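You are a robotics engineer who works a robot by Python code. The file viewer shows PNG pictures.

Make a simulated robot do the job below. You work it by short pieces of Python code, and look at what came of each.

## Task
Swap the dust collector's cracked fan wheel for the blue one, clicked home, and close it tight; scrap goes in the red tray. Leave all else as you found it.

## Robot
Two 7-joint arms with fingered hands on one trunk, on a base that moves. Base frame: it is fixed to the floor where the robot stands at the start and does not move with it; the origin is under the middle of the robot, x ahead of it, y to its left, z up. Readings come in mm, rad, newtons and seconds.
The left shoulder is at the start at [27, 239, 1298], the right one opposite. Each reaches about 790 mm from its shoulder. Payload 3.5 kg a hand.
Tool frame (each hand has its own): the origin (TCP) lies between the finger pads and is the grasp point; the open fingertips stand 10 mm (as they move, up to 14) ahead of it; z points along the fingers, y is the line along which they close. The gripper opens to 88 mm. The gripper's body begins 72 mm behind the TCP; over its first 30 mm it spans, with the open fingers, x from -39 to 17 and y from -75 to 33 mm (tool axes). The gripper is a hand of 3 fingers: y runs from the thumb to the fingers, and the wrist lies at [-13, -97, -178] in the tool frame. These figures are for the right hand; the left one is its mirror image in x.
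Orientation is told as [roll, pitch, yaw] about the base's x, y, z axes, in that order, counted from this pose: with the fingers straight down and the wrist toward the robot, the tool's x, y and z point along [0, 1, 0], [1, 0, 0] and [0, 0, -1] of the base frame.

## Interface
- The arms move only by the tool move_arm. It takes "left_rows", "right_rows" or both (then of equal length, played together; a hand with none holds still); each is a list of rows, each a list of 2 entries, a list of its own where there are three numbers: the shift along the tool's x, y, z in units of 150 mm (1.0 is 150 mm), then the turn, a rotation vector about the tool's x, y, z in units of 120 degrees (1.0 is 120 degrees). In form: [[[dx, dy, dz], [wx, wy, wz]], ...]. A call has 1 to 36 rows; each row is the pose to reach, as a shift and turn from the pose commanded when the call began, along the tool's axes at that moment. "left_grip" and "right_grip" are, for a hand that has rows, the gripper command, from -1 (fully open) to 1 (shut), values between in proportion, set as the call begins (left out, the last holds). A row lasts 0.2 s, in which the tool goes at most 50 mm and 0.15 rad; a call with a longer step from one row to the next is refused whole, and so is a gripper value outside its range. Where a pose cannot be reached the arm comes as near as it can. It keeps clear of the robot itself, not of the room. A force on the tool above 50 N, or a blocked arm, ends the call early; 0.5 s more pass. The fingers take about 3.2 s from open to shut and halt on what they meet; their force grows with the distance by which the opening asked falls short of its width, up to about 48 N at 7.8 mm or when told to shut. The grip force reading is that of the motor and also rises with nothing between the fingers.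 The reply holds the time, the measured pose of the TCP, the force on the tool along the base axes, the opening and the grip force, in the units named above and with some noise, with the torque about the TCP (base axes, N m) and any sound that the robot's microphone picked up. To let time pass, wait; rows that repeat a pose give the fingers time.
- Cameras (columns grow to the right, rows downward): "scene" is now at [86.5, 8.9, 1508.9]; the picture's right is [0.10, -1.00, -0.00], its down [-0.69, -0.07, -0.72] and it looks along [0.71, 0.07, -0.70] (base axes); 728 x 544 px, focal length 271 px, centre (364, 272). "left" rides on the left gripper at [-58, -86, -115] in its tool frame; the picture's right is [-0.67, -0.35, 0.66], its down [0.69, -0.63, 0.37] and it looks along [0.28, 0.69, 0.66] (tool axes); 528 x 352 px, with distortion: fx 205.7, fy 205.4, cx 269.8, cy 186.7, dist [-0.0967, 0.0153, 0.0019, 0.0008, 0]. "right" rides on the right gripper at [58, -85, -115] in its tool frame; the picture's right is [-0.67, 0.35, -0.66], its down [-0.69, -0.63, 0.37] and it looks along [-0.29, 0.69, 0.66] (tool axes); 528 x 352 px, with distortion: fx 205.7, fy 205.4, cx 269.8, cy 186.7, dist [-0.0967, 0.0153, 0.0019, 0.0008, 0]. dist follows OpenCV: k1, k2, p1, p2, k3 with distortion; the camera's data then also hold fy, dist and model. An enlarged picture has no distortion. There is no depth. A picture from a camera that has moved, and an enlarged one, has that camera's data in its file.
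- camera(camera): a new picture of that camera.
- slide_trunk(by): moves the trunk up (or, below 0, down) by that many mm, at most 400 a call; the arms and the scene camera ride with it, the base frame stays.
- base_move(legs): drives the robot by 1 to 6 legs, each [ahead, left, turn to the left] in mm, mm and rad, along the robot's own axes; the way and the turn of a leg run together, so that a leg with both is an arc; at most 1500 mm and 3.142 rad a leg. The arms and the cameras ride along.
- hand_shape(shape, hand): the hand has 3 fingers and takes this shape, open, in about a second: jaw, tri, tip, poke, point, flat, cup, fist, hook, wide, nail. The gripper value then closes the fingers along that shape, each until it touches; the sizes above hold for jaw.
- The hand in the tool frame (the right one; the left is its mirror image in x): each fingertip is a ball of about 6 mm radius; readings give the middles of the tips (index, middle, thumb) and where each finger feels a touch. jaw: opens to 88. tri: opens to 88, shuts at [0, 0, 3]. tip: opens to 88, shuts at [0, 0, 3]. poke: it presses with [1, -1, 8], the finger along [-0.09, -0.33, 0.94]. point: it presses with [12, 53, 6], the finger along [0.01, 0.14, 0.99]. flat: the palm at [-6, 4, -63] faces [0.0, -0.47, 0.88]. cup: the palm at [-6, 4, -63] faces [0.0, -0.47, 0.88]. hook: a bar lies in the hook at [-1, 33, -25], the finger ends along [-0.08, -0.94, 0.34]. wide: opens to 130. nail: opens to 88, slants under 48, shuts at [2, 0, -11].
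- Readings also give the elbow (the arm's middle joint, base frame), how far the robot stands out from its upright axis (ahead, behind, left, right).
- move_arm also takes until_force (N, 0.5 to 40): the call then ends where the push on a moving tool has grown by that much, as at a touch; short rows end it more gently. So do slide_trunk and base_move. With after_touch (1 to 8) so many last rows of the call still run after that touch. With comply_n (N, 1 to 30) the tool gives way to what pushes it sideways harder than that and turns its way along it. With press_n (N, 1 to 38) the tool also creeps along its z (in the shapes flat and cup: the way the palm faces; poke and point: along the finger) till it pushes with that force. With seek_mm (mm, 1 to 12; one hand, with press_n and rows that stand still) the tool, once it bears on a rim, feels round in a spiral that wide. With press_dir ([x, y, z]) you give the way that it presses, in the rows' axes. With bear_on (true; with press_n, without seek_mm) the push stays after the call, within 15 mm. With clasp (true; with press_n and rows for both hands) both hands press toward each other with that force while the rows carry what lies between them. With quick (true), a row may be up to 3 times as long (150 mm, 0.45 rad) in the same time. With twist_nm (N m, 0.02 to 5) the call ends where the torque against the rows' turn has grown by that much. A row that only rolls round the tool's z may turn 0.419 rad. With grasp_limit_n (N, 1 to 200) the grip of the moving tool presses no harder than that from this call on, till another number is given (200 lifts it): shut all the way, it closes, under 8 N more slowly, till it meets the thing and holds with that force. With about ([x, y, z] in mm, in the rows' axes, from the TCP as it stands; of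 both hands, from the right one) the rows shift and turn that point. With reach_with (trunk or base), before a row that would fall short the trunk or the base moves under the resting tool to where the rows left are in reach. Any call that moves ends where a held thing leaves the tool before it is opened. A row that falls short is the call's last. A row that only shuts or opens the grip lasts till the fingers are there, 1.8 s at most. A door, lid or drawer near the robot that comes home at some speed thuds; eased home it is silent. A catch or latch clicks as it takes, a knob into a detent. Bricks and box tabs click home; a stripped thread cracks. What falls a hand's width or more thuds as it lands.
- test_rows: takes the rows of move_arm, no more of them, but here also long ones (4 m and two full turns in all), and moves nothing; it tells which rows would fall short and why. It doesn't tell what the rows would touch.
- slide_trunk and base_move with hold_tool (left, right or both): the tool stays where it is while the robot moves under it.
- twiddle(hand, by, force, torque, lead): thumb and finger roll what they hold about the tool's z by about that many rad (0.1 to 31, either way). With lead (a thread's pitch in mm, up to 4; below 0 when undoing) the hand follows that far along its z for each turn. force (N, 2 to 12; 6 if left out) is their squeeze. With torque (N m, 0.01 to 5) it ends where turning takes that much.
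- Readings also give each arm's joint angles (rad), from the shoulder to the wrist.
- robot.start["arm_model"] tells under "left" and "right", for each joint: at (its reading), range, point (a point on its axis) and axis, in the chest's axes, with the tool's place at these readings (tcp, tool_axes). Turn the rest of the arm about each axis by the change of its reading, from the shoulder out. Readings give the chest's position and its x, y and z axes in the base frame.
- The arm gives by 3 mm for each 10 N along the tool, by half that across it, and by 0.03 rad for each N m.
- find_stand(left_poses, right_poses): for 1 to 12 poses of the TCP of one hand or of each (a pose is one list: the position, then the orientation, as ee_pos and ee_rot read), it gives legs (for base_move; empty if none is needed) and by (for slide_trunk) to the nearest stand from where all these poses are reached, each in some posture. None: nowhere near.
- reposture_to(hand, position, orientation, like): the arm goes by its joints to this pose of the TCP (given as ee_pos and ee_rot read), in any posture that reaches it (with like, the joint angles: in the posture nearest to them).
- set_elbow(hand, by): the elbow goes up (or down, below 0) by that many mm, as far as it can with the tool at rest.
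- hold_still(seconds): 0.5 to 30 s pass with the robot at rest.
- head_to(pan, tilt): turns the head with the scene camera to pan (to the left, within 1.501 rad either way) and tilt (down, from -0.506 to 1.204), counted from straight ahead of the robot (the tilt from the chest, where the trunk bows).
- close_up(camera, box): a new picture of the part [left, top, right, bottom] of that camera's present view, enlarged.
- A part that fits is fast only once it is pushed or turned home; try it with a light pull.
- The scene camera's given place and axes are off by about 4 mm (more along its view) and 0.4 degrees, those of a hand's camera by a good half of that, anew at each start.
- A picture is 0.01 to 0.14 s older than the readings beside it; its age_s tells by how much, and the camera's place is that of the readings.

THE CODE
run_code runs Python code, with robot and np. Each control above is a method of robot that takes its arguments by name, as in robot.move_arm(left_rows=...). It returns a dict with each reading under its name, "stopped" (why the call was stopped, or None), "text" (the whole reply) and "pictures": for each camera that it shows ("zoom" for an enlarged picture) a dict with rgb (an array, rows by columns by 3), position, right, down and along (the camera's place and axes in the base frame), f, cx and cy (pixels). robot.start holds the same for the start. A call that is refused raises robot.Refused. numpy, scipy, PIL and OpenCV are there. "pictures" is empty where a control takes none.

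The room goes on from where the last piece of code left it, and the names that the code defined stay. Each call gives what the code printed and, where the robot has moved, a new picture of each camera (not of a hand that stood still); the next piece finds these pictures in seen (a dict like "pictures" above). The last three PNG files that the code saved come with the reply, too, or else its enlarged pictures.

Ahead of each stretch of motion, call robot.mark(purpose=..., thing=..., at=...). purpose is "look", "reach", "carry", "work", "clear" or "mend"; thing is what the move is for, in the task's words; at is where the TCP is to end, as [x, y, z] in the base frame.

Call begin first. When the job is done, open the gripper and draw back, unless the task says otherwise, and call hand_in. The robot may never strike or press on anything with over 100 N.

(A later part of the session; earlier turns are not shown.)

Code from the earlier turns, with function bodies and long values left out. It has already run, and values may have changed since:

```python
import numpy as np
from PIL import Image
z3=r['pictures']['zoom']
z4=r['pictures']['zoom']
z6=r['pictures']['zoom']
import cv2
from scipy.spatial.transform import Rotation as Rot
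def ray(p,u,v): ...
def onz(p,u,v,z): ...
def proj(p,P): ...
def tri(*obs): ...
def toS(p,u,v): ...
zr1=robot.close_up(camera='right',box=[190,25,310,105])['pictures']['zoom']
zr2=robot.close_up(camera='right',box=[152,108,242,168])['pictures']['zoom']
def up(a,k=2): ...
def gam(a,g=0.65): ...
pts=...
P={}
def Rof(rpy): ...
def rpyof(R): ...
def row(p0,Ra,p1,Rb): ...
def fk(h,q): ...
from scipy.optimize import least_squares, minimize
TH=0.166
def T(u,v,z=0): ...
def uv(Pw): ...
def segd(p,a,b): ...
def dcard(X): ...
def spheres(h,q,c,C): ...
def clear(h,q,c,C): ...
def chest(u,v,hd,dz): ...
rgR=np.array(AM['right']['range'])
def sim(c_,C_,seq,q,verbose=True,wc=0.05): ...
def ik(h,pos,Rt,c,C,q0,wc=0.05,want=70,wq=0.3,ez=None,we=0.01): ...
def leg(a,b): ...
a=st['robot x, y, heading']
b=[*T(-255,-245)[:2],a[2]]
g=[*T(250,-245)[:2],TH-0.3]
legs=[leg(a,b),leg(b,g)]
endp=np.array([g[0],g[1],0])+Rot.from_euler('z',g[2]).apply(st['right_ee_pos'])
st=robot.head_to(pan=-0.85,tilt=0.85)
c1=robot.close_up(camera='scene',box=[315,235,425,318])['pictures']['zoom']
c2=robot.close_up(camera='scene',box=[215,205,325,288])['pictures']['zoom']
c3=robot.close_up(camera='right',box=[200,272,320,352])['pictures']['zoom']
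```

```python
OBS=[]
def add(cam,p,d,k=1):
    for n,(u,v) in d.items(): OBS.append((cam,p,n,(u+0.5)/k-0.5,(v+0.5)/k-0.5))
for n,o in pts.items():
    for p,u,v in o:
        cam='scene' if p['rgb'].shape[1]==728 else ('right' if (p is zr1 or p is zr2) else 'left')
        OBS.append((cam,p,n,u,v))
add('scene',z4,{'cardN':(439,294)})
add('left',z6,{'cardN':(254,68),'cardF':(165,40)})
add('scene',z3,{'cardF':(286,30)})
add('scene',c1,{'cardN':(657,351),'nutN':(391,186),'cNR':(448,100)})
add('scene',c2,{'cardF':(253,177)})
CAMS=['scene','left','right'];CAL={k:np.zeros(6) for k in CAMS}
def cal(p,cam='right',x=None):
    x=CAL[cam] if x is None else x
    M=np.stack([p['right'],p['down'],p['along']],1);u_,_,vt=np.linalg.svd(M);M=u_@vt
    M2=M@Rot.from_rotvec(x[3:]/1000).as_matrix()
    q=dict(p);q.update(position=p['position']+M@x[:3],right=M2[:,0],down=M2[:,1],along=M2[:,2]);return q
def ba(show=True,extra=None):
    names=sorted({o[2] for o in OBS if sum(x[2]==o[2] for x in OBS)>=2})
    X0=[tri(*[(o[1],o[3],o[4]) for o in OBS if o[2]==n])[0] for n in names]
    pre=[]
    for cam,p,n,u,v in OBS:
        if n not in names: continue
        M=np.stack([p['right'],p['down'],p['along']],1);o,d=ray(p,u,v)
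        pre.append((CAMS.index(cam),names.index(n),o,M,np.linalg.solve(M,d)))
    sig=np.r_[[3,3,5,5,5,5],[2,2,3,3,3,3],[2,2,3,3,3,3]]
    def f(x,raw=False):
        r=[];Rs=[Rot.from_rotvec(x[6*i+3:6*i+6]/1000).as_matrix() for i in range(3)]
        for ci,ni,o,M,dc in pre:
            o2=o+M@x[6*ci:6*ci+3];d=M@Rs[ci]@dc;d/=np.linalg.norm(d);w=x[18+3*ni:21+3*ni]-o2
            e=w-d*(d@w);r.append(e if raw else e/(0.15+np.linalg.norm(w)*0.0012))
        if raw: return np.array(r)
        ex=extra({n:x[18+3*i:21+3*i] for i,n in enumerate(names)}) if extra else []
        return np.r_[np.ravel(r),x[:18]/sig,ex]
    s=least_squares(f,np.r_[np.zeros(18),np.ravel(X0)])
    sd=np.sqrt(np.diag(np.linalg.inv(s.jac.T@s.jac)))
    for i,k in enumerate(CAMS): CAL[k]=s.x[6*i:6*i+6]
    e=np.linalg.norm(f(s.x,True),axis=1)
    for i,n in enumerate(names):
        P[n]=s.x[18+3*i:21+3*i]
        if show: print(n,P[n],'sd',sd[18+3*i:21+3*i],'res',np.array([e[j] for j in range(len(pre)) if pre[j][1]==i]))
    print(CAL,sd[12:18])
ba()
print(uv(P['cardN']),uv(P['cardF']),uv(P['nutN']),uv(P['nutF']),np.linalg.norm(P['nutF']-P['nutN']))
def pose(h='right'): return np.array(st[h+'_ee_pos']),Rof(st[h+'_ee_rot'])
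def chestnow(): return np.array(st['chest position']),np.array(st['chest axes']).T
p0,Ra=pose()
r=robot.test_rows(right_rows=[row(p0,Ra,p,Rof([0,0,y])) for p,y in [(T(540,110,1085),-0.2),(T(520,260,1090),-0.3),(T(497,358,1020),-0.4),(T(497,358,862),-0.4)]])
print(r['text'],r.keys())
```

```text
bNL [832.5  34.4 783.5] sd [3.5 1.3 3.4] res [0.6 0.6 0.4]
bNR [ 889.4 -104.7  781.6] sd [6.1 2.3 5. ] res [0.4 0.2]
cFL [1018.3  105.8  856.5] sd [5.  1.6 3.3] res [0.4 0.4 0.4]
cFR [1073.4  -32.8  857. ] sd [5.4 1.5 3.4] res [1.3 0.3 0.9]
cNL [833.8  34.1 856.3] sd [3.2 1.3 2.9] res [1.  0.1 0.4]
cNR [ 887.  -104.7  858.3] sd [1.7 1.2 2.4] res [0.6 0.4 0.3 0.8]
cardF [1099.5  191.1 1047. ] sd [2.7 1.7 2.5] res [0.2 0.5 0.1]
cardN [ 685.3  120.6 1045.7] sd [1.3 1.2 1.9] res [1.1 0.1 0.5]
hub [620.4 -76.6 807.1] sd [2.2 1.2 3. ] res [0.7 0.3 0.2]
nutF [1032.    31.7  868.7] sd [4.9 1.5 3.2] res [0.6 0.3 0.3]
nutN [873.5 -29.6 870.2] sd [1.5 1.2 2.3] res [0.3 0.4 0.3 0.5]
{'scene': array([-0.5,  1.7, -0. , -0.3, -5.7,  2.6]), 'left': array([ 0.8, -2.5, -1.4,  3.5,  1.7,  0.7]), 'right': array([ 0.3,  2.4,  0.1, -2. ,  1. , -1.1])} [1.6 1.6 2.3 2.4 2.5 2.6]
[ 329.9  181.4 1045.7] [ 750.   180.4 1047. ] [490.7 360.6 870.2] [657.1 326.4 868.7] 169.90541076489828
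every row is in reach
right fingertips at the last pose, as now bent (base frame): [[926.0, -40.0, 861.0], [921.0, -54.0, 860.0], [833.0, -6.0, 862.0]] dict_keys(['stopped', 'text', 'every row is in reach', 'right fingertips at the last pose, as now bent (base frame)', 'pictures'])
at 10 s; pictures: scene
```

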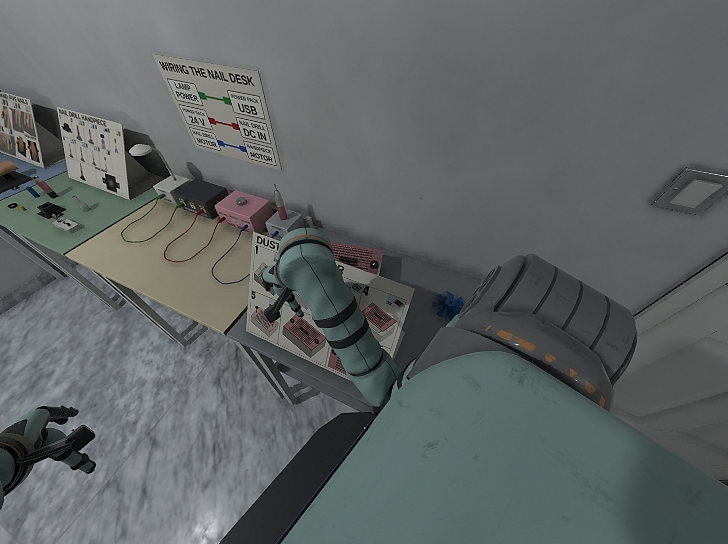

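```python
def dcard(X):
    t=uv(X);p=t[:,1:]
    d=np.minimum(segd(p,(30,782),(183,1045)),segd(p,(140,965),(215,782)))
    du=np.maximum(0,np.maximum(329-t[:,0],t[:,0]-752))
    return np.hypot(d,du)-2
c_,C_=chestnow();q0=np.array(st['right_joint angles'])
for tgt,yaw,ez in [(T(480,300,1100),-0.4,1240),(T(470,330,1080),-0.4,1250),(T(470,330,1120),-0.4,1250)]:
    q,e=ik('right',tgt,Rof([0,0,yaw]),c_,C_,np.array([0.4,1.3,-0.68,2,0.8,-1.8,1.7]),ez=ez,we=0.05)
    print(uv(tgt),e,np.round(q,2).tolist())
    for t in np.linspace(0,1,11):
        qq=q0+t*(q-q0);X,r,p,R,pt=spheres('right',qq,c_,C_)
        print('  ',uv(p),uv(pt[3]),np.array(clear('right',qq,c_,C_)),np.argmin(dcard(X)-r),np.round(rpyof(R),2).tolist())
```

```text
[ 480.  300. 1100.] 0.4318595747475285 [2.18, 2.04, -2.49, 2.17, 1.24, -0.91, 1.27]
   [ 565.8   50.6 1037.4] [ 285.8  -27.4 1003.2] [ 86.  440.2] 22 [0.0, 0.0, -0.13]
   [ 625.3   -3.1 1103.5] [ 329.2   39.5 1021.9] [ 58.5 443.5] 7 [-0.12, -0.23, 0.16]
   [ 647.8  -55.4 1133.4] [ 368.5  101.5 1062.2] [ 25.1 381.5] 7 [-0.3, -0.32, 0.46]
   [ 652.1  -77.8 1128.6] [ 396.3  155.9 1120.5] [ 26.2 327.1] 7 [-0.47, -0.26, 0.68]
   [ 651.8  -56.2 1107.5] [ 406.5  200.6 1190.3] [ 92.4 282.4] 7 [-0.59, -0.13, 0.77]
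   [ 649.     5.8 1091.7] [ 395.3  234.6 1263.4] [144.  248.4] 23 [-0.65, 0.0, 0.73]
   [ 636.6   91.8 1092.6] [ 362.2  257.9 1330.1] [ 79.1 225.1] 23 [-0.67, 0.09, 0.57]
   [ 607.6  180.  1106.4] [ 310.2  271.2 1380.9] [ 54.2 211.8] 22 [-0.64, 0.1, 0.35]
   [ 563.3  251.2 1119.5] [ 246.   276.  1407.9] [ 86.1 207. ] 22 [-0.53, 0.06, 0.1]
   [ 515.   292.9 1118.7] [ 179.4  274.  1406.6] [107.5 209. ] 23 [-0.31, 0.01, -0.16]
   [ 479.7  300.  1100.1] [ 121.3  266.5 1377. ] [ 94.4 188.2] 23 [0.0, -0.0, -0.4]
[ 470.  330. 1080.] 0.3260605853331366 [2.09, 2.03, -2.49, 2.08, 1.21, -0.77, 1.17]
   [ 565.8   50.6 1037.4] [ 285.8  -27.4 1003.2] [ 86.  440.2] 22 [0.0, 0.0, -0.13]
   [ 625.6   -3.7 1098.3] [ 326.8   38.9 1020.8] [ 58.4 444.1] 7 [-0.12, -0.22, 0.16]
   [ 649.   -55.7 1123.1] [ 363.9  100.8 1058.9] [ 24.1 382.2] 7 [-0.29, -0.3, 0.46]
   [ 653.9  -77.2 1113.7] [ 390.4  155.4 1114.4] [ 20.6 327.6] 7 [-0.45, -0.24, 0.68]
   [ 653.6  -54.2 1088.5] [ 400.5  200.8 1181.3] [ 83.5 282.2] 7 [-0.55, -0.1, 0.77]
   [ 650.2    9.9 1069. ] [ 390.6  235.8 1252.2] [129.6 247.2] 23 [-0.6, 0.03, 0.73]
   [ 637.4   98.6 1067. ] [ 359.5  260.  1318. ] [ 60.2 223. ] 23 [-0.62, 0.12, 0.58]
   [ 608.2  190.6 1079.9] [ 309.8  273.8 1369.6] [ 24.5 209.2] 22 [-0.59, 0.14, 0.36]
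   [ 562.9  266.8 1094.4] [ 247.5  278.5 1399.4] [ 77.4 204.5] 22 [-0.49, 0.09, 0.11]
   [ 511.5  314.9 1096.6] [ 181.1  275.5 1402.4] [114.8 189.7] 23 [-0.29, 0.03, -0.15]
   [ 469.8  330.  1080.1] [ 120.9  266.3 1377.9] [112.7 158.2] 23 [0.0, -0.0, -0.4]
[ 470.  330. 1120.] 0.4532070912382921 [2.29, 2.14, -2.49, 2.09, 1.41, -0.99, 1.05]
   [ 565.8   50.6 1037.4] [ 285.8  -27.4 1003.2] [ 86.  440.2] 22 [0.0, 0.0, -0.13]
   [ 626.7   -1.3 1103.6] [ 331.7   43.  1023.7] [ 56.3 440. ] 7 [-0.15, -0.22, 0.19]
   [ 650.6  -48.6 1132.9] [ 372.6  107.7 1068. ] [ 22.6 375.3] 7 [-0.36, -0.28, 0.51]
   [ 657.8  -61.7 1129.5] [ 400.1  163.5 1131.8] [ 34.9 319.5] 7 [-0.55, -0.19, 0.72]
   [ 660.7  -28.5 1114.7] [ 407.2  208.2 1207.1] [110.  274.8] 7 [-0.68, -0.04, 0.79]
   [ 658.6   44.4 1110.1] [ 390.4  240.8 1283.7] [123.5 242.2] 23 [-0.75, 0.1, 0.71]
   [ 642.1  137.4 1123.3] [ 349.7  261.8 1350.5] [ 81.6 221.2] 23 [-0.78, 0.17, 0.53]
   [ 605.   227.5 1145.2] [ 290.2  272.4 1396.6] [ 87.9 210.6] 22 [-0.74, 0.16, 0.29]
   [ 552.3  295.7 1158.6] [ 220.8  274.8 1414.4] [143.5 208.2] 22 [-0.6, 0.09, 0.04]
   [ 500.5  331.2 1150.2] [ 153.6  270.7 1400.4] [156.2 172.5] 23 [-0.34, 0.02, -0.19]
   [ 469.7  330.  1120.2] [ 101.   261.4 1357.1] [130.4 158.2] 23 [0.0, -0.0, -0.4]
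at 10 s; pictures: none, as the robot has not moved
```

```python
def swivel(pt):
    n=pt[5]-pt[1];n=n/np.linalg.norm(n);e=pt[3]-pt[1];e=e-n*(e@n)
    d=np.array([0,0,-1.]);d=d-n*(d@n);d/=np.linalg.norm(d);o=np.cross(d,n)
    return np.degrees(np.arctan2(e@o,e@d))
def iks(pos,Rt,sw,q0=None,cc=None):
    c,C=cc or chestnow();q0=np.array(st['right_joint angles']) if q0 is None else q0
    lo=rgR[:,0]+0.03;hi=rgR[:,1]-0.03;q0=np.clip(q0,lo+1e-3,hi-1e-3)
    def f(q):
        p,R,pt,ax=fk('right',q)
        return np.r_[C@p+c-pos,200*Rot.from_matrix(C@R@Rt.T).as_rotvec(),0.5*((swivel(pt@C.T)-sw+180)%360-180),0.2*(q-q0)]
    s=least_squares(f,q0,bounds=(lo,hi),max_nfev=100)
    return s.x,np.linalg.norm(s.fun[:6])
def scan(pos,yaw,sws=(0,30,60,90,120),q=None,cc=None):
    cc=cc or chestnow();print(uv(pos),yaw)
    for sw in sws:
        q,e=iks(np.array(pos,float),Rof([0,0,yaw]) if np.isscalar(yaw) else yaw,sw,q,cc);X,r,p,R,pt=spheres('right',q,*cc)
        print('   sw',round(swivel(pt)),'err',round(e,1),'elbow',uv(pt[3]),'clear',np.array(clear('right',q,*cc)),np.argmin(dcard(X)-r),np.round(q,2).tolist())
print(swivel(spheres('right',q0,c_,C_)[4]))
for tgt,yaw in [(T(540,120,1090),-0.2),(T(510,250,1090),-0.3),(T(495,340,1020),-0.4),(T(491,360,930),-0.4),(T(491,360,862),-0.4)]: scan(tgt,yaw)
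```

```text
-6.856676417032047
[ 540.  120. 1090.] -0.2
   sw 4 err 4.2 elbow [ 305.    54.1 1015.5] clear [ 45.5 373.3] 7 [0.31, 0.11, 0.18, 2.42, 1.36, -2.83, 1.31]
   sw 30 err 0.0 elbow [ 266.5  162.  1052.3] clear [ 12.2 321. ] 7 [0.29, 0.53, -0.0, 2.42, 1.49, -2.58, 1.56]
   sw 60 err 0.0 elbow [ 236.2  254.3 1148.3] clear [ 57.1 228.7] 22 [0.35, 1.0, -0.25, 2.42, 1.42, -2.08, 1.65]
   sw 90 err 0.0 elbow [ 235.3  293.2 1280.8] clear [ 57.1 189.8] 22 [0.7, 1.43, -0.75, 2.44, 1.31, -1.59, 1.78]
   sw 120 err 0.0 elbow [ 271.5  268.6 1419.7] clear [ 57.1 214.4] 22 [1.88, 1.51, -2.15, 2.45, 1.04, -1.12, 2.01]
[ 510.  250. 1090.] -0.3
   sw 0 err 0.0 elbow [ 307.9   99.  1030.5] clear [ 14.6 242.5] 7 [0.37, 0.22, 0.6, 2.23, 1.4, -2.72, 0.98]
   sw 30 err 0.0 elbow [ 217.4  186.7 1064.3] clear [ 51.9 242.5] 9 [0.17, 0.63, 0.36, 2.22, 1.44, -2.29, 1.11]
   sw 60 err 0.0 elbow [ 155.9  254.8 1155.6] clear [ 53.  228.2] 23 [0.04, 1.08, 0.18, 2.21, 1.42, -1.8, 1.2]
   sw 90 err 0.0 elbow [ 138.6  285.1 1279.7] clear [ 53.  197.9] 23 [-0.01, 1.53, -0.04, 2.21, 1.36, -1.31, 1.3]
   sw 118 err 0.2 elbow [ 172.9  272.4 1407.6] clear [ 52.9 210.6] 23 [2.16, 1.83, -2.54, 2.23, 1.09, -0.83, 1.49]
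[ 495.  340. 1020.] -0.4
   sw 0 err 0.0 elbow [ 281.6  106.2 1025. ] clear [ -3.6 148.2] 10 [0.31, 0.25, 0.75, 1.94, 0.98, -2.12, 0.41]
   sw 30 err 0.0 elbow [ 190.2  174.8 1054.8] clear [ 52.6 148.2] 11 [0.08, 0.6, 0.46, 1.93, 1.15, -1.86, 0.68]
   sw 60 err 0.0 elbow [ 132.9  237.4 1134.8] clear [ 85.5 148.2] 21 [-0.07, 1.0, 0.21, 1.92, 1.22, -1.49, 0.87]
   sw 90 err 0.0 elbow [ 123.5  277.2 1243. ] clear [ 85.5 148.2] 21 [-0.11, 1.42, -0.07, 1.92, 1.22, -1.08, 1.05]
   sw 120 err 0.0 elbow [ 165.5  285.3 1353.8] clear [ 85.5 148.2] 21 [0.66, 1.79, -1.16, 1.96, 1.05, -0.65, 1.34]
[491. 360. 930.] -0.4
   sw 0 err 0.0 elbow [ 262.9   86.2 1013. ] clear [-29.5 128.2] 11 [0.23, 0.19, 0.78, 1.73, 0.8, -1.71, 0.1]
   sw 30 err 0.0 elbow [ 180.7  149.9 1038.2] clear [ 27.5 128.2] 12 [0.02, 0.52, 0.43, 1.71, 0.95, -1.5, 0.4]
   sw 60 err 0.0 elbow [ 134.   216.2 1105.4] clear [ 58.5 128.2] 21 [-0.08, 0.89, 0.11, 1.71, 1.03, -1.2, 0.66]
   sw 90 err 0.0 elbow [ 133.9  267.7 1196.3] clear [ 58.5 128.2] 21 [-0.04, 1.27, -0.28, 1.71, 1.02, -0.87, 0.94]
   sw 120 err 0.0 elbow [ 180.9  292.6 1288.9] clear [ 58.5 128.2] 21 [0.46, 1.58, -1.1, 1.74, 0.8, -0.54, 1.38]
[491. 360. 862.] -0.4
   sw 0 err 0.0 elbow [ 255.2   74.1 1007.8] clear [-26.9 128.2] 11 [0.2, 0.16, 0.77, 1.55, 0.7, -1.43, -0.08]
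   sw 30 err 0.0 elbow [ 182.4  134.3 1028.9] clear [ 15.8 128.2] 12 [0.01, 0.46, 0.38, 1.54, 0.84, -1.24, 0.24]
   sw 60 err 0.0 elbow [ 144.4  200.9 1085.2] clear [ 52.4 128.2] 13 [-0.06, 0.81, 0.02, 1.53, 0.91, -1.0, 0.55]
   sw 90 err 0.0 elbow [ 149.7  256.6 1161.5] clear [ 79.3 128.2] 14 [0.03, 1.16, -0.43, 1.54, 0.88, -0.72, 0.9]
   sw 120 err 0.0 elbow [ 197.8  288.5 1239.2] clear [ 81.5 128.2] 21 [0.44, 1.41, -1.16, 1.56, 0.59, -0.47, 1.48]
at 10 s; pictures: none, as the robot has not moved
```

```python
for tgt,yaw in [(T(535,90,1060),-0.15),(T(500,140,1085),-0.15),(T(460,220,1085),-0.2),(T(425,300,1070),-0.3),(T(420,340,1040),-0.3)]: scan(tgt,yaw,sws=(-10,5,20,35,50,80))
```

```text
[ 535.   90. 1060.] -0.15
   sw -10 err 0.0 elbow [ 298.7  -25.7 1006.9] clear [ 62.6 401.5] 22 [0.23, -0.15, 0.17, 2.45, 0.96, -2.6, 0.87]
   sw 5 err 0.0 elbow [ 275.2   39.5 1004. ] clear [ 62.6 401.5] 22 [0.2, 0.09, 0.06, 2.45, 1.15, -2.61, 1.16]
   sw 20 err 0.0 elbow [ 256.1  104.5 1018.7] clear [ 37.1 378.5] 7 [0.2, 0.33, -0.04, 2.45, 1.25, -2.52, 1.35]
   sw 35 err 0.0 elbow [ 242.6  165.  1049.9] clear [ 31.2 318. ] 9 [0.22, 0.57, -0.15, 2.45, 1.29, -2.36, 1.48]
   sw 50 err 0.0 elbow [ 235.7  216.9 1095.5] clear [ 53.1 266.1] 9 [0.27, 0.81, -0.27, 2.45, 1.29, -2.17, 1.59]
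   sw 80 err 0.0 elbow [ 244.   282.  1217.8] clear [ 62.6 201. ] 22 [0.54, 1.24, -0.67, 2.47, 1.22, -1.75, 1.78]
[ 500.  140. 1085.] -0.15
   sw 6 err 6.9 elbow [ 271.1   71.3 1010.2] clear [ 39.5 348.1] 22 [0.22, 0.18, 0.31, 2.48, 1.56, -2.83, 1.27]
   sw 12 err 4.0 elbow [ 262.1   93.8 1015.6] clear [ 37.4 348.8] 7 [0.21, 0.26, 0.28, 2.48, 1.63, -2.83, 1.37]
   sw 21 err 3.2 elbow [ 242.7  128.7 1027.7] clear [ 40.3 349.5] 9 [0.18, 0.4, 0.22, 2.48, 1.6, -2.68, 1.39]
   sw 35 err 2.6 elbow [ 212.1  181.2 1059.5] clear [ 42.8 301.8] 22 [0.14, 0.64, 0.13, 2.48, 1.52, -2.4, 1.39]
   sw 50 err 2.3 elbow [ 188.8  226.6 1105.8] clear [ 43.  256.4] 22 [0.12, 0.88, 0.04, 2.48, 1.47, -2.13, 1.42]
   sw 79 err 3.0 elbow [ 169.9  283.1 1225.9] clear [ 42.7 199.9] 22 [0.17, 1.34, -0.19, 2.48, 1.35, -1.64, 1.51]
[ 460.  220. 1085.] -0.2
   sw 5 err 3.5 elbow [ 255.6   93.2 1014.1] clear [ 32.7 273.5] 23 [0.21, 0.23, 0.63, 2.42, 1.71, -2.83, 1.09]
   sw 8 err 0.6 elbow [ 248.4  103.4 1016.9] clear [ 34.5 273.4] 23 [0.19, 0.28, 0.61, 2.41, 1.75, -2.83, 1.14]
   sw 20 err 0.0 elbow [ 205.6  139.4 1030.9] clear [ 34.9 273.4] 23 [0.09, 0.45, 0.53, 2.41, 1.64, -2.54, 1.09]
   sw 35 err 0.0 elbow [ 159.5  180.1 1062.7] clear [ 34.9 273.4] 23 [-0.02, 0.66, 0.44, 2.4, 1.56, -2.24, 1.07]
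   sw 50 err 0.0 elbow [ 123.   215.7 1109.1] clear [ 34.9 267.3] 23 [-0.12, 0.88, 0.38, 2.39, 1.5, -1.96, 1.09]
   sw 80 err 0.0 elbow [  86.9  262.6 1231.9] clear [ 34.9 220.4] 23 [-0.33, 1.33, 0.3, 2.38, 1.38, -1.43, 1.16]
[ 425.  300. 1070.] -0.3
   sw -7 err 0.8 elbow [ 288.8   94.2 1022.2] clear [ 21.9 192.4] 10 [0.33, 0.19, 0.96, 2.24, 1.6, -2.83, 0.77]
   sw 5 err 0.0 elbow [ 239.3  117.4 1021.7] clear [ 36.8 192.5] 10 [0.19, 0.32, 0.84, 2.24, 1.57, -2.61, 0.78]
   sw 20 err 0.0 elbow [ 181.1  146.6 1036.1] clear [ 74.1 192.5] 10 [0.03, 0.48, 0.73, 2.23, 1.53, -2.33, 0.78]
   sw 35 err 0.0 elbow [ 129.8  175.7 1066.5] clear [ 85.2 192.5] 23 [-0.11, 0.66, 0.63, 2.22, 1.5, -2.07, 0.8]
   sw 50 err 0.0 elbow [  88.8  202.6 1110.7] clear [ 85.2 192.5] 23 [-0.24, 0.86, 0.56, 2.21, 1.47, -1.81, 0.83]
   sw 80 err 0.0 elbow [  47.3  242.3 1227.6] clear [ 85.2 192.5] 23 [-0.54, 1.26, 0.5, 2.2, 1.4, -1.29, 0.9]
[ 420.  340. 1040.] -0.3
   sw -10 err 0.0 elbow [ 292.5   98.  1024.8] clear [  8.8 152.5] 10 [0.35, 0.2, 1.05, 2.08, 1.32, -2.53, 0.37]
   sw 5 err 0.0 elbow [ 232.7  120.1 1022.2] clear [ 35.  152.5] 10 [0.18, 0.33, 0.9, 2.07, 1.37, -2.35, 0.46]
   sw 20 err 0.0 elbow [ 176.2  145.3 1035.8] clear [ 73.3 152.5] 11 [0.02, 0.48, 0.76, 2.07, 1.4, -2.13, 0.53]
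   sw 35 err 0.0 elbow [ 126.7  171.7 1064.3] clear [104.8 152.5] 21 [-0.12, 0.65, 0.65, 2.06, 1.41, -1.9, 0.57]
   sw 50 err 0.0 elbow [  87.4  197.4 1105.7] clear [104.8 152.5] 21 [-0.25, 0.83, 0.56, 2.05, 1.41, -1.66, 0.62]
   sw 80 err 0.0 elbow [  48.7  239.4 1214.7] clear [104.8 152.5] 21 [-0.51, 1.22, 0.43, 2.03, 1.39, -1.17, 0.71]
at 10 s; pictures: none, as the robot has not moved
```

```python
from scipy.spatial.transform import Slerp
from scipy.ndimage import gaussian_filter1d
def RR(y): return Rof([0,0,y]) if np.isscalar(y) else y
def mkrows(wps,v=38,w=0.11,blend=18,h='right',start=None):
    p0,Ra=start or pose(h)
    Ps=[p0]+[np.array(p,float) for p,_ in wps];Rs=[Ra]
    for _,y in wps: Rs.append(Rs[-1] if y is None else RR(y))
    X=np.array([np.r_[Ra.T@(p-p0),Rot.from_matrix(Ra.T@R).as_rotvec()*v/w] for p,R in zip(Ps,Rs)])
    ln=lambda D: np.maximum(np.linalg.norm(D[:,:3],axis=1),np.linalg.norm(D[:,3:],axis=1))
    s=np.r_[0,np.cumsum(ln(np.diff(X,axis=0))+1e-6)];n=600
    ss=np.linspace(0,s[-1],n);D=np.stack([np.interp(ss,s,X[:,i]) for i in range(6)],1)
    if len(wps)>1 and blend>0:
        E=np.vstack([2*D[0]-D[:0:-1],D,2*D[-1]-D[-2::-1]]);D=gaussian_filter1d(E,blend/(ss[1]-ss[0]),axis=0)[n-1:2*n-1]
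    s=np.r_[0,np.cumsum(ln(np.diff(D,axis=0))+1e-9)];L=s[-1]
    for N in range(1,37):
        pr=np.minimum(1,np.minimum(np.arange(N)+0.7,np.arange(N)[::-1]+0.5)/2.2)
        if pr.sum()*v>=L: break
    t=np.cumsum(pr)/pr.sum()*L
    Y=np.stack([np.interp(t,s,D[:,i]) for i in range(6)],1)
    return [[list(map(float,y[:3]/150)),list(map(float,y[3:]*w/v/np.radians(120)))] for y in Y]
def rep(full=False):
    p,R=pose();q=np.array(st['right_joint angles']);cc=chestnow();X,r,_,_,pt=spheres('right',q,*cc)
    print('t',st['time'],'stop',st['stopped'],'pos',p,'uv',uv(p),'rot',st['right_ee_rot'],'F',st['right_contact_force'],'T',st['right_wrist_torque'],'gap',st['right_finger_gap'],'gf',st['right_gripper_force'])
    print('   q',q.round(2).tolist(),'sw',round(swivel(pt)),'elbow',uv(np.array(st['right_elbow'])),'clear',np.array(clear('right',q,*cc)),np.argmin(dcard(X)-r),'chest z',st['chest position'][2],'tips',st['right_fingertips'])
    known=set(robot.start.keys())
    for l in st['text'].split('\n'):
        if l.split(':')[0] not in known: print('   >',l)
def go(wps,v=38,w=0.11,blend=18,grip=None,hold=0,test=True,**kw):
    global st
    rows=mkrows(wps,v,w,blend);rows+=[rows[-1]]*hold
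    if test:
        t=robot.test_rows(right_rows=rows)['text']
        if not t.startswith('every row'): raise RuntimeError(t)
    if grip is not None: kw['right_grip']=grip
    st=robot.move_arm(right_rows=rows,**kw);rep();return st
def mark(purpose,thing,at): robot.mark(purpose=purpose,thing=thing,at=[round(float(x),1) for x in at])
def G(mm): return float(np.clip(1-2*mm/88,-1,1))
mark('reach','near thumb nut of the dust collector',[873.5,-29.6,863])
go([(T(525,115,1088),-0.15),(T(465,220,1092),-0.22),(T(425,300,1070),-0.3)],grip=G(50))
```

```text
t 14.5 stop None pos [ 798.9   19.3 1072.3] uv [ 425.2  300.1 1072.3] rot [0.003, -0.004, -0.297] F [-0.1, 0.7, -0.5] T [0.04, 0.01, 0.0] gap 48.3 gf 0.1
   q [-0.29, 0.94, 0.55, 2.21, 1.47, -1.71, 0.84] sw 56 elbow [  75.7  211.1 1130.2] clear [ 86.8 191.8] 23 chest z 1293.3 tips [[5.2, 30.6, 2.7], [-8.9, 30.8, 3.3], [0.0, -31.5, 2.5]]
   > right joints allow a turn about the tool's z of: [1.222, -2.094]
at 14 s; pictures: scene, right
```

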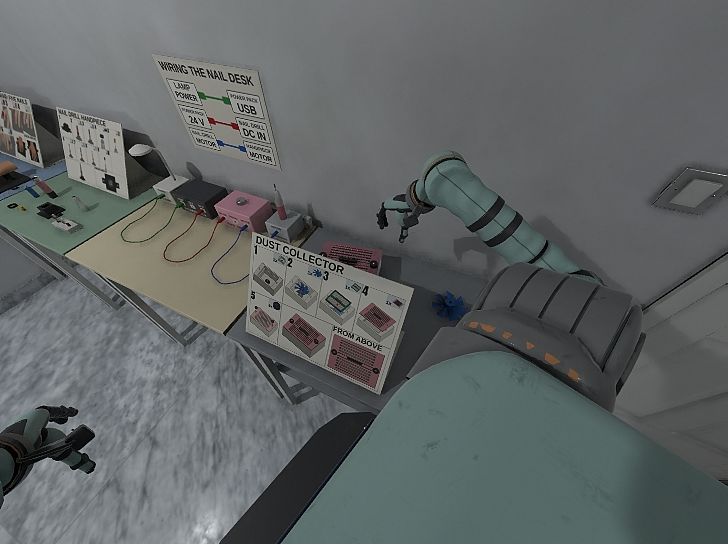

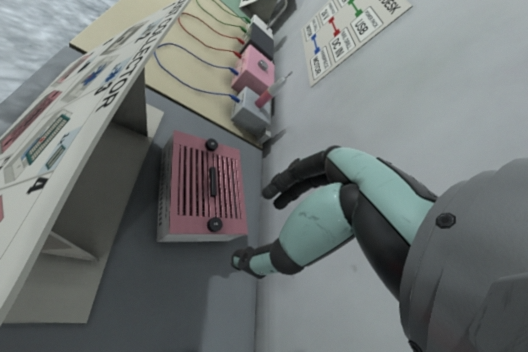

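```python
def zoom(Pw,wpx=90,cam='right'):
    p=seen[cam] if cam not in LAST else LAST[cam]
    u,v=proj(cal(p,cam),Pw)[0];H,W=p['rgb'].shape[:2];hp=wpx*H/W
    u=np.clip(u,wpx/2,W-wpx/2);v=np.clip(v,hp/2,H-hp/2)
    return robot.close_up(camera=cam,box=[float(u-wpx/2),float(v-hp/2),float(u+wpx/2),float(v+hp/2)])['pictures']['zoom']
LAST={}
def snap(cam='right'):
    LAST[cam]=robot.camera(camera=cam)['pictures'][cam];return LAST[cam]
def show(z,name='a.png',k=2,g=0.65,pts=None,lines=None,cam='right'):
    im=gam(up(z['rgb'],k),g).copy();zc=cal(z,cam)
    if lines is not None:
        for L in lines: cv2.polylines(im,[np.round(((proj(zc,L)+0.5)*k-0.5)*16).astype(np.int32)],False,(255,255,0),1,cv2.LINE_AA,4)
    if pts is not None:
        for u,v in (proj(zc,pts)+0.5)*k-0.5: cv2.drawMarker(im,(int(round(u)),int(round(v))),(0,255,0),cv2.MARKER_CROSS,9,1)
    Image.fromarray(im).save(name)
R2=snap();snap('scene')
CC=(P['nutN']+P['nutF'])/2
h1=zoom(CC-[15,0,14],190);show(h1,'a.png',k=3)
s1=zoom(CC,100,'scene');show(s1,'b.png',cam='scene')
```

```text
at 14 s; pictures: a.png, b.png
```

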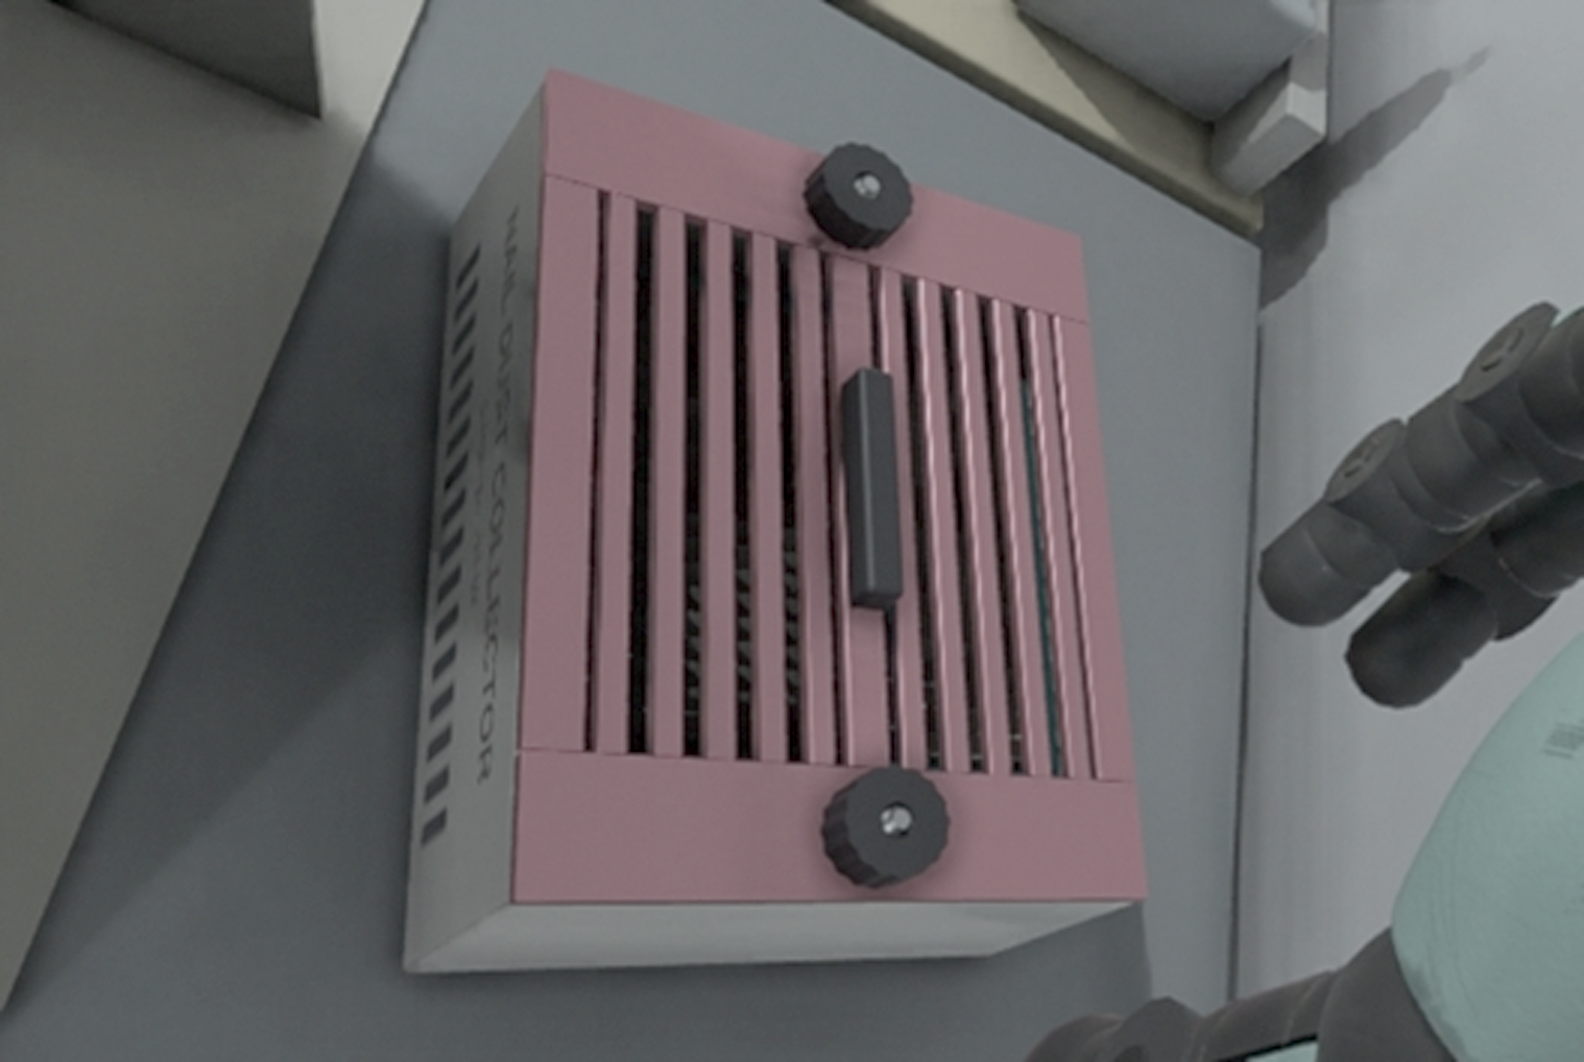

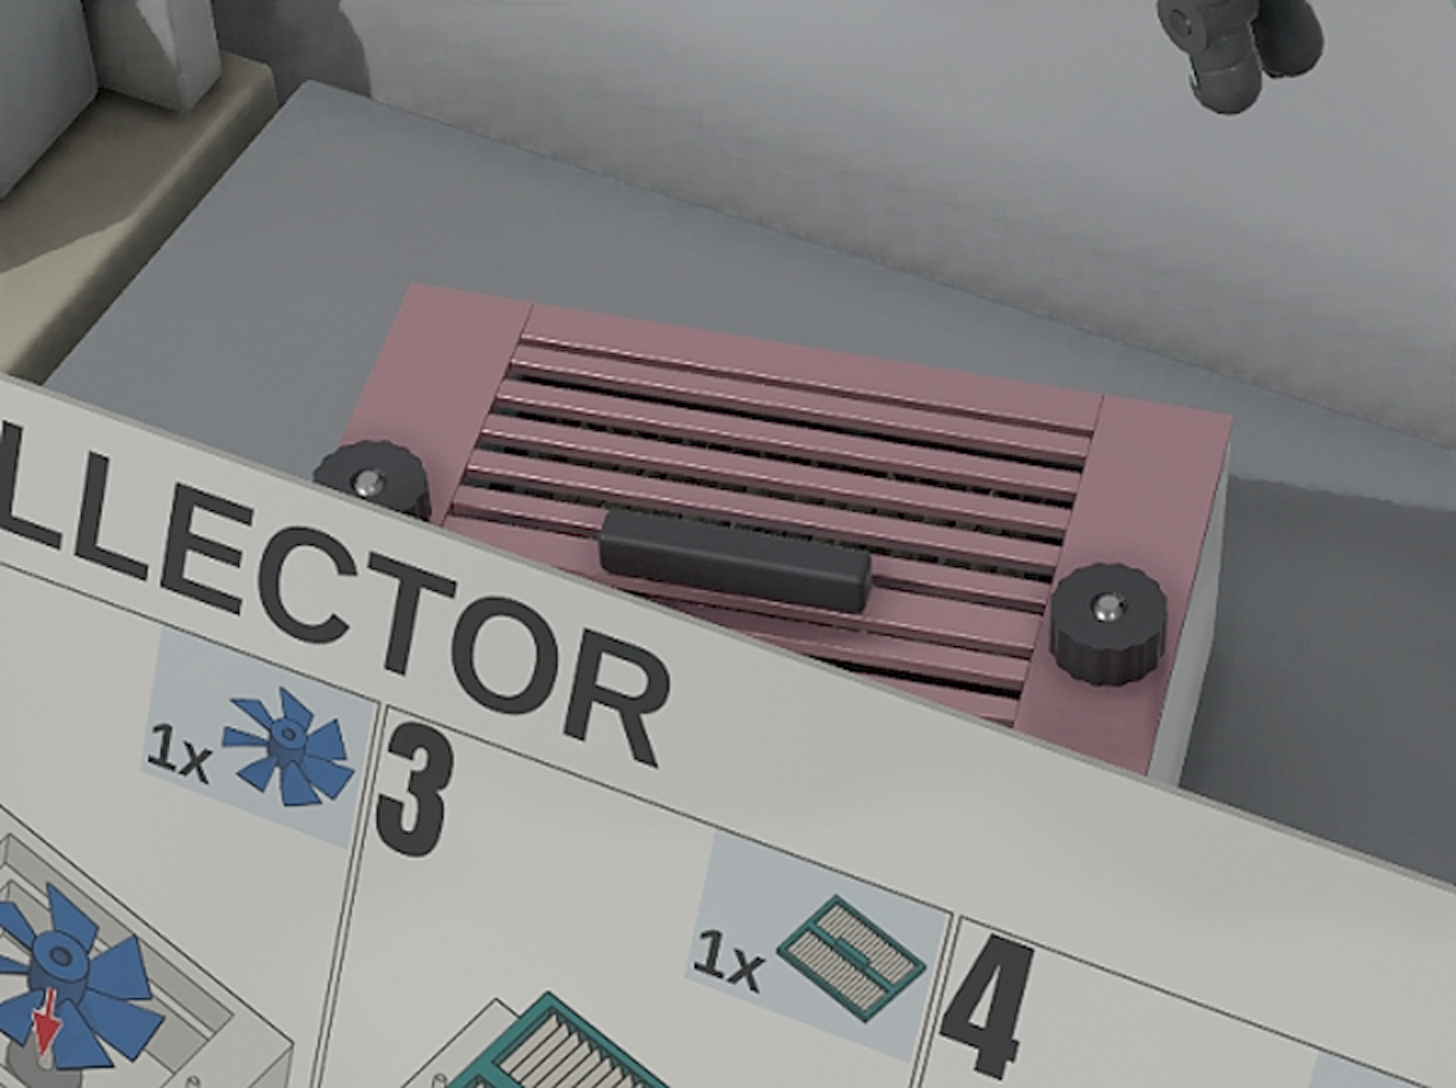

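```python
add('right',h1,{'nutN':(897,819),'nutF':(867,184),'cNL':(516,899),'cNR':(1147,896),'cFL':(552,68),'cFR':(1080,236),'bNL':(404,971),'bNR':(985,955)},k=3)
add('scene',s1,{'nutN':(1109,606),'nutF':(370,482),'cFR':(411,283),'cNR':(1232,415)},k=2)
ba()
mark('reach','near thumb nut',P['nutN']-[0,0,5])
st=robot.hand_shape(shape='tip',hand='right');rep()
go([(P['nutN']+[0,0,75],-0.3),(P['nutN']+[0,0,40],-0.3)],grip=G(48))
```

```text
bNL [832.   33.4 784.3] sd [1.2 1.  2.2] res [0.8 0.6 0.3 0.1]
bNR [ 884.8 -103.6  784.2] sd [1.4 1.3 2.6] res [1.4 0.5 0.6]
cFL [1013.6  103.4  858.5] sd [1.9 1.1 2.6] res [0.6 0.3 0.5 0.3]
cFR [1067.1  -34.   859.1] sd [1.6 1.1 2.5] res [0.9 0.1 1.4 0.7 1. ]
cNL [832.7  33.  857.2] sd [1.1 1.  2.1] res [0.9 0.5 0.5 0.2]
cNR [ 886.1 -105.   858.6] sd [1.  1.  2.1] res [0.3 0.2 0.2 0.6 0.1 0.6]
cardF [1097.3  188.4 1046.4] sd [2.5 1.4 2.3] res [0.2 0.5 0.2]
cardN [ 685.7  119.2 1045.1] sd [1.3 1.  1.8] res [1.  0.2 0.4]
hub [620.5 -76.7 807.8] sd [1.9 1.  2.5] res [0.7 0.3 0.3]
nutF [1026.4   29.9  870.7] sd [1.5 1.  2.4] res [0.6 0.3 0.5 0.3 0.2]
nutN [872.6 -30.3 870.7] sd [0.9 1.  2.1] res [0.6 0.6 0.5 0.2 0.1 0.3]
{'scene': array([ 0.4,  0.6,  5.2, -1.3, -5.3,  4.4]), 'left': array([ 1.1, -3.7,  0.5,  5. ,  2.1,  2.4]), 'right': array([ 0.5,  1. ,  0.1, -3.9,  1.6, -1.6])} [1.4 1.2 1.6 2.  2.3 1.5]
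t 15.4 stop None pos [ 798.9   19.3 1072.1] uv [ 425.2  300.1 1072.1] rot [0.004, -0.004, -0.297] F [0.9, 0.3, 0.1] T [0.01, -0.01, 0.02] gap 80.5 gf 0.1
   q [-0.29, 0.93, 0.55, 2.21, 1.47, -1.71, 0.84] sw 56 elbow [  75.7  211.1 1130.2] clear [ 86.6 191.9] 23 chest z 1293.3 tips [[0.1, 47.7, 1.7], [-8.2, -4.3, -35.0], [-0.6, -48.3, 0.7]]
t 17.9 stop None pos [868.8 -31.3 909.1] uv [485.7 361.5 909.1] rot [0.0, 0.004, -0.303] F [0.6, -0.6, 0.3] T [0.04, -0.01, 0.0] gap 46.8 gf 0.0
   q [-0.05, 0.69, 0.27, 1.64, 1.06, -1.28, 0.34] sw 45 elbow [ 152.6  182.3 1065.5] clear [ 55.4 130.9] 12 chest z 1293.1 tips [[0.0, 30.2, 2.4], [-8.1, -3.5, -40.2], [-0.3, -30.0, 2.6]]
   > right joints allow a turn about the tool's z of: [2.793, -2.094]
at 18 s; pictures: scene, right
```

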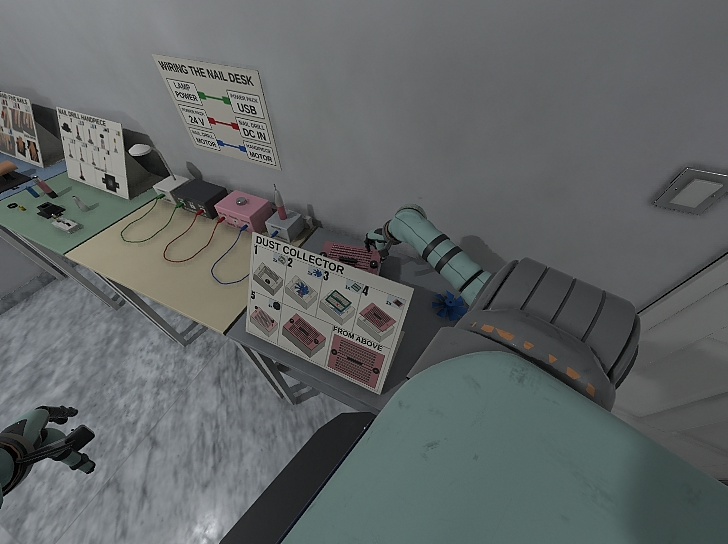

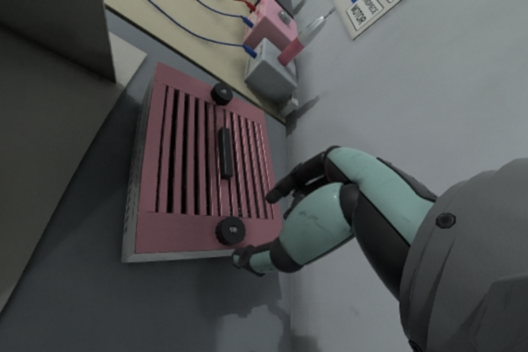

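```python
r=robot.camera(camera='right');print(r['text']);LAST['right']=r['pictures']['right'];snap('scene')
print(seen['right']['position'],LAST['right']['position'])
h2=zoom(CC+[-25,10,-14],330);show(h2,'a.png',k=3)
p,R=pose();tips=[p+R@np.array(t) for t in st['right_fingertips']]
h3=zoom(P['nutN']+[0,0,22],135);show(h3,'b.png',k=2,pts=tips+[P['nutN']])
s2=zoom(P['nutN']+[20,0,22],100,'scene');show(s2,'c.png',cam='scene',pts=tips+[P['nutN']])
print(h2['position'],h3['position'],R.T@(h3['position']-p))
```

```text
taken
[ 806.1   51.6 1024.4] [ 806.1   51.6 1024.4]
[ 806.1   51.6 1024.4] [ 806.1   51.6 1024.4] [  60.4  -85.  -115. ]
at 18 s; pictures: a.png, b.png, c.png
```

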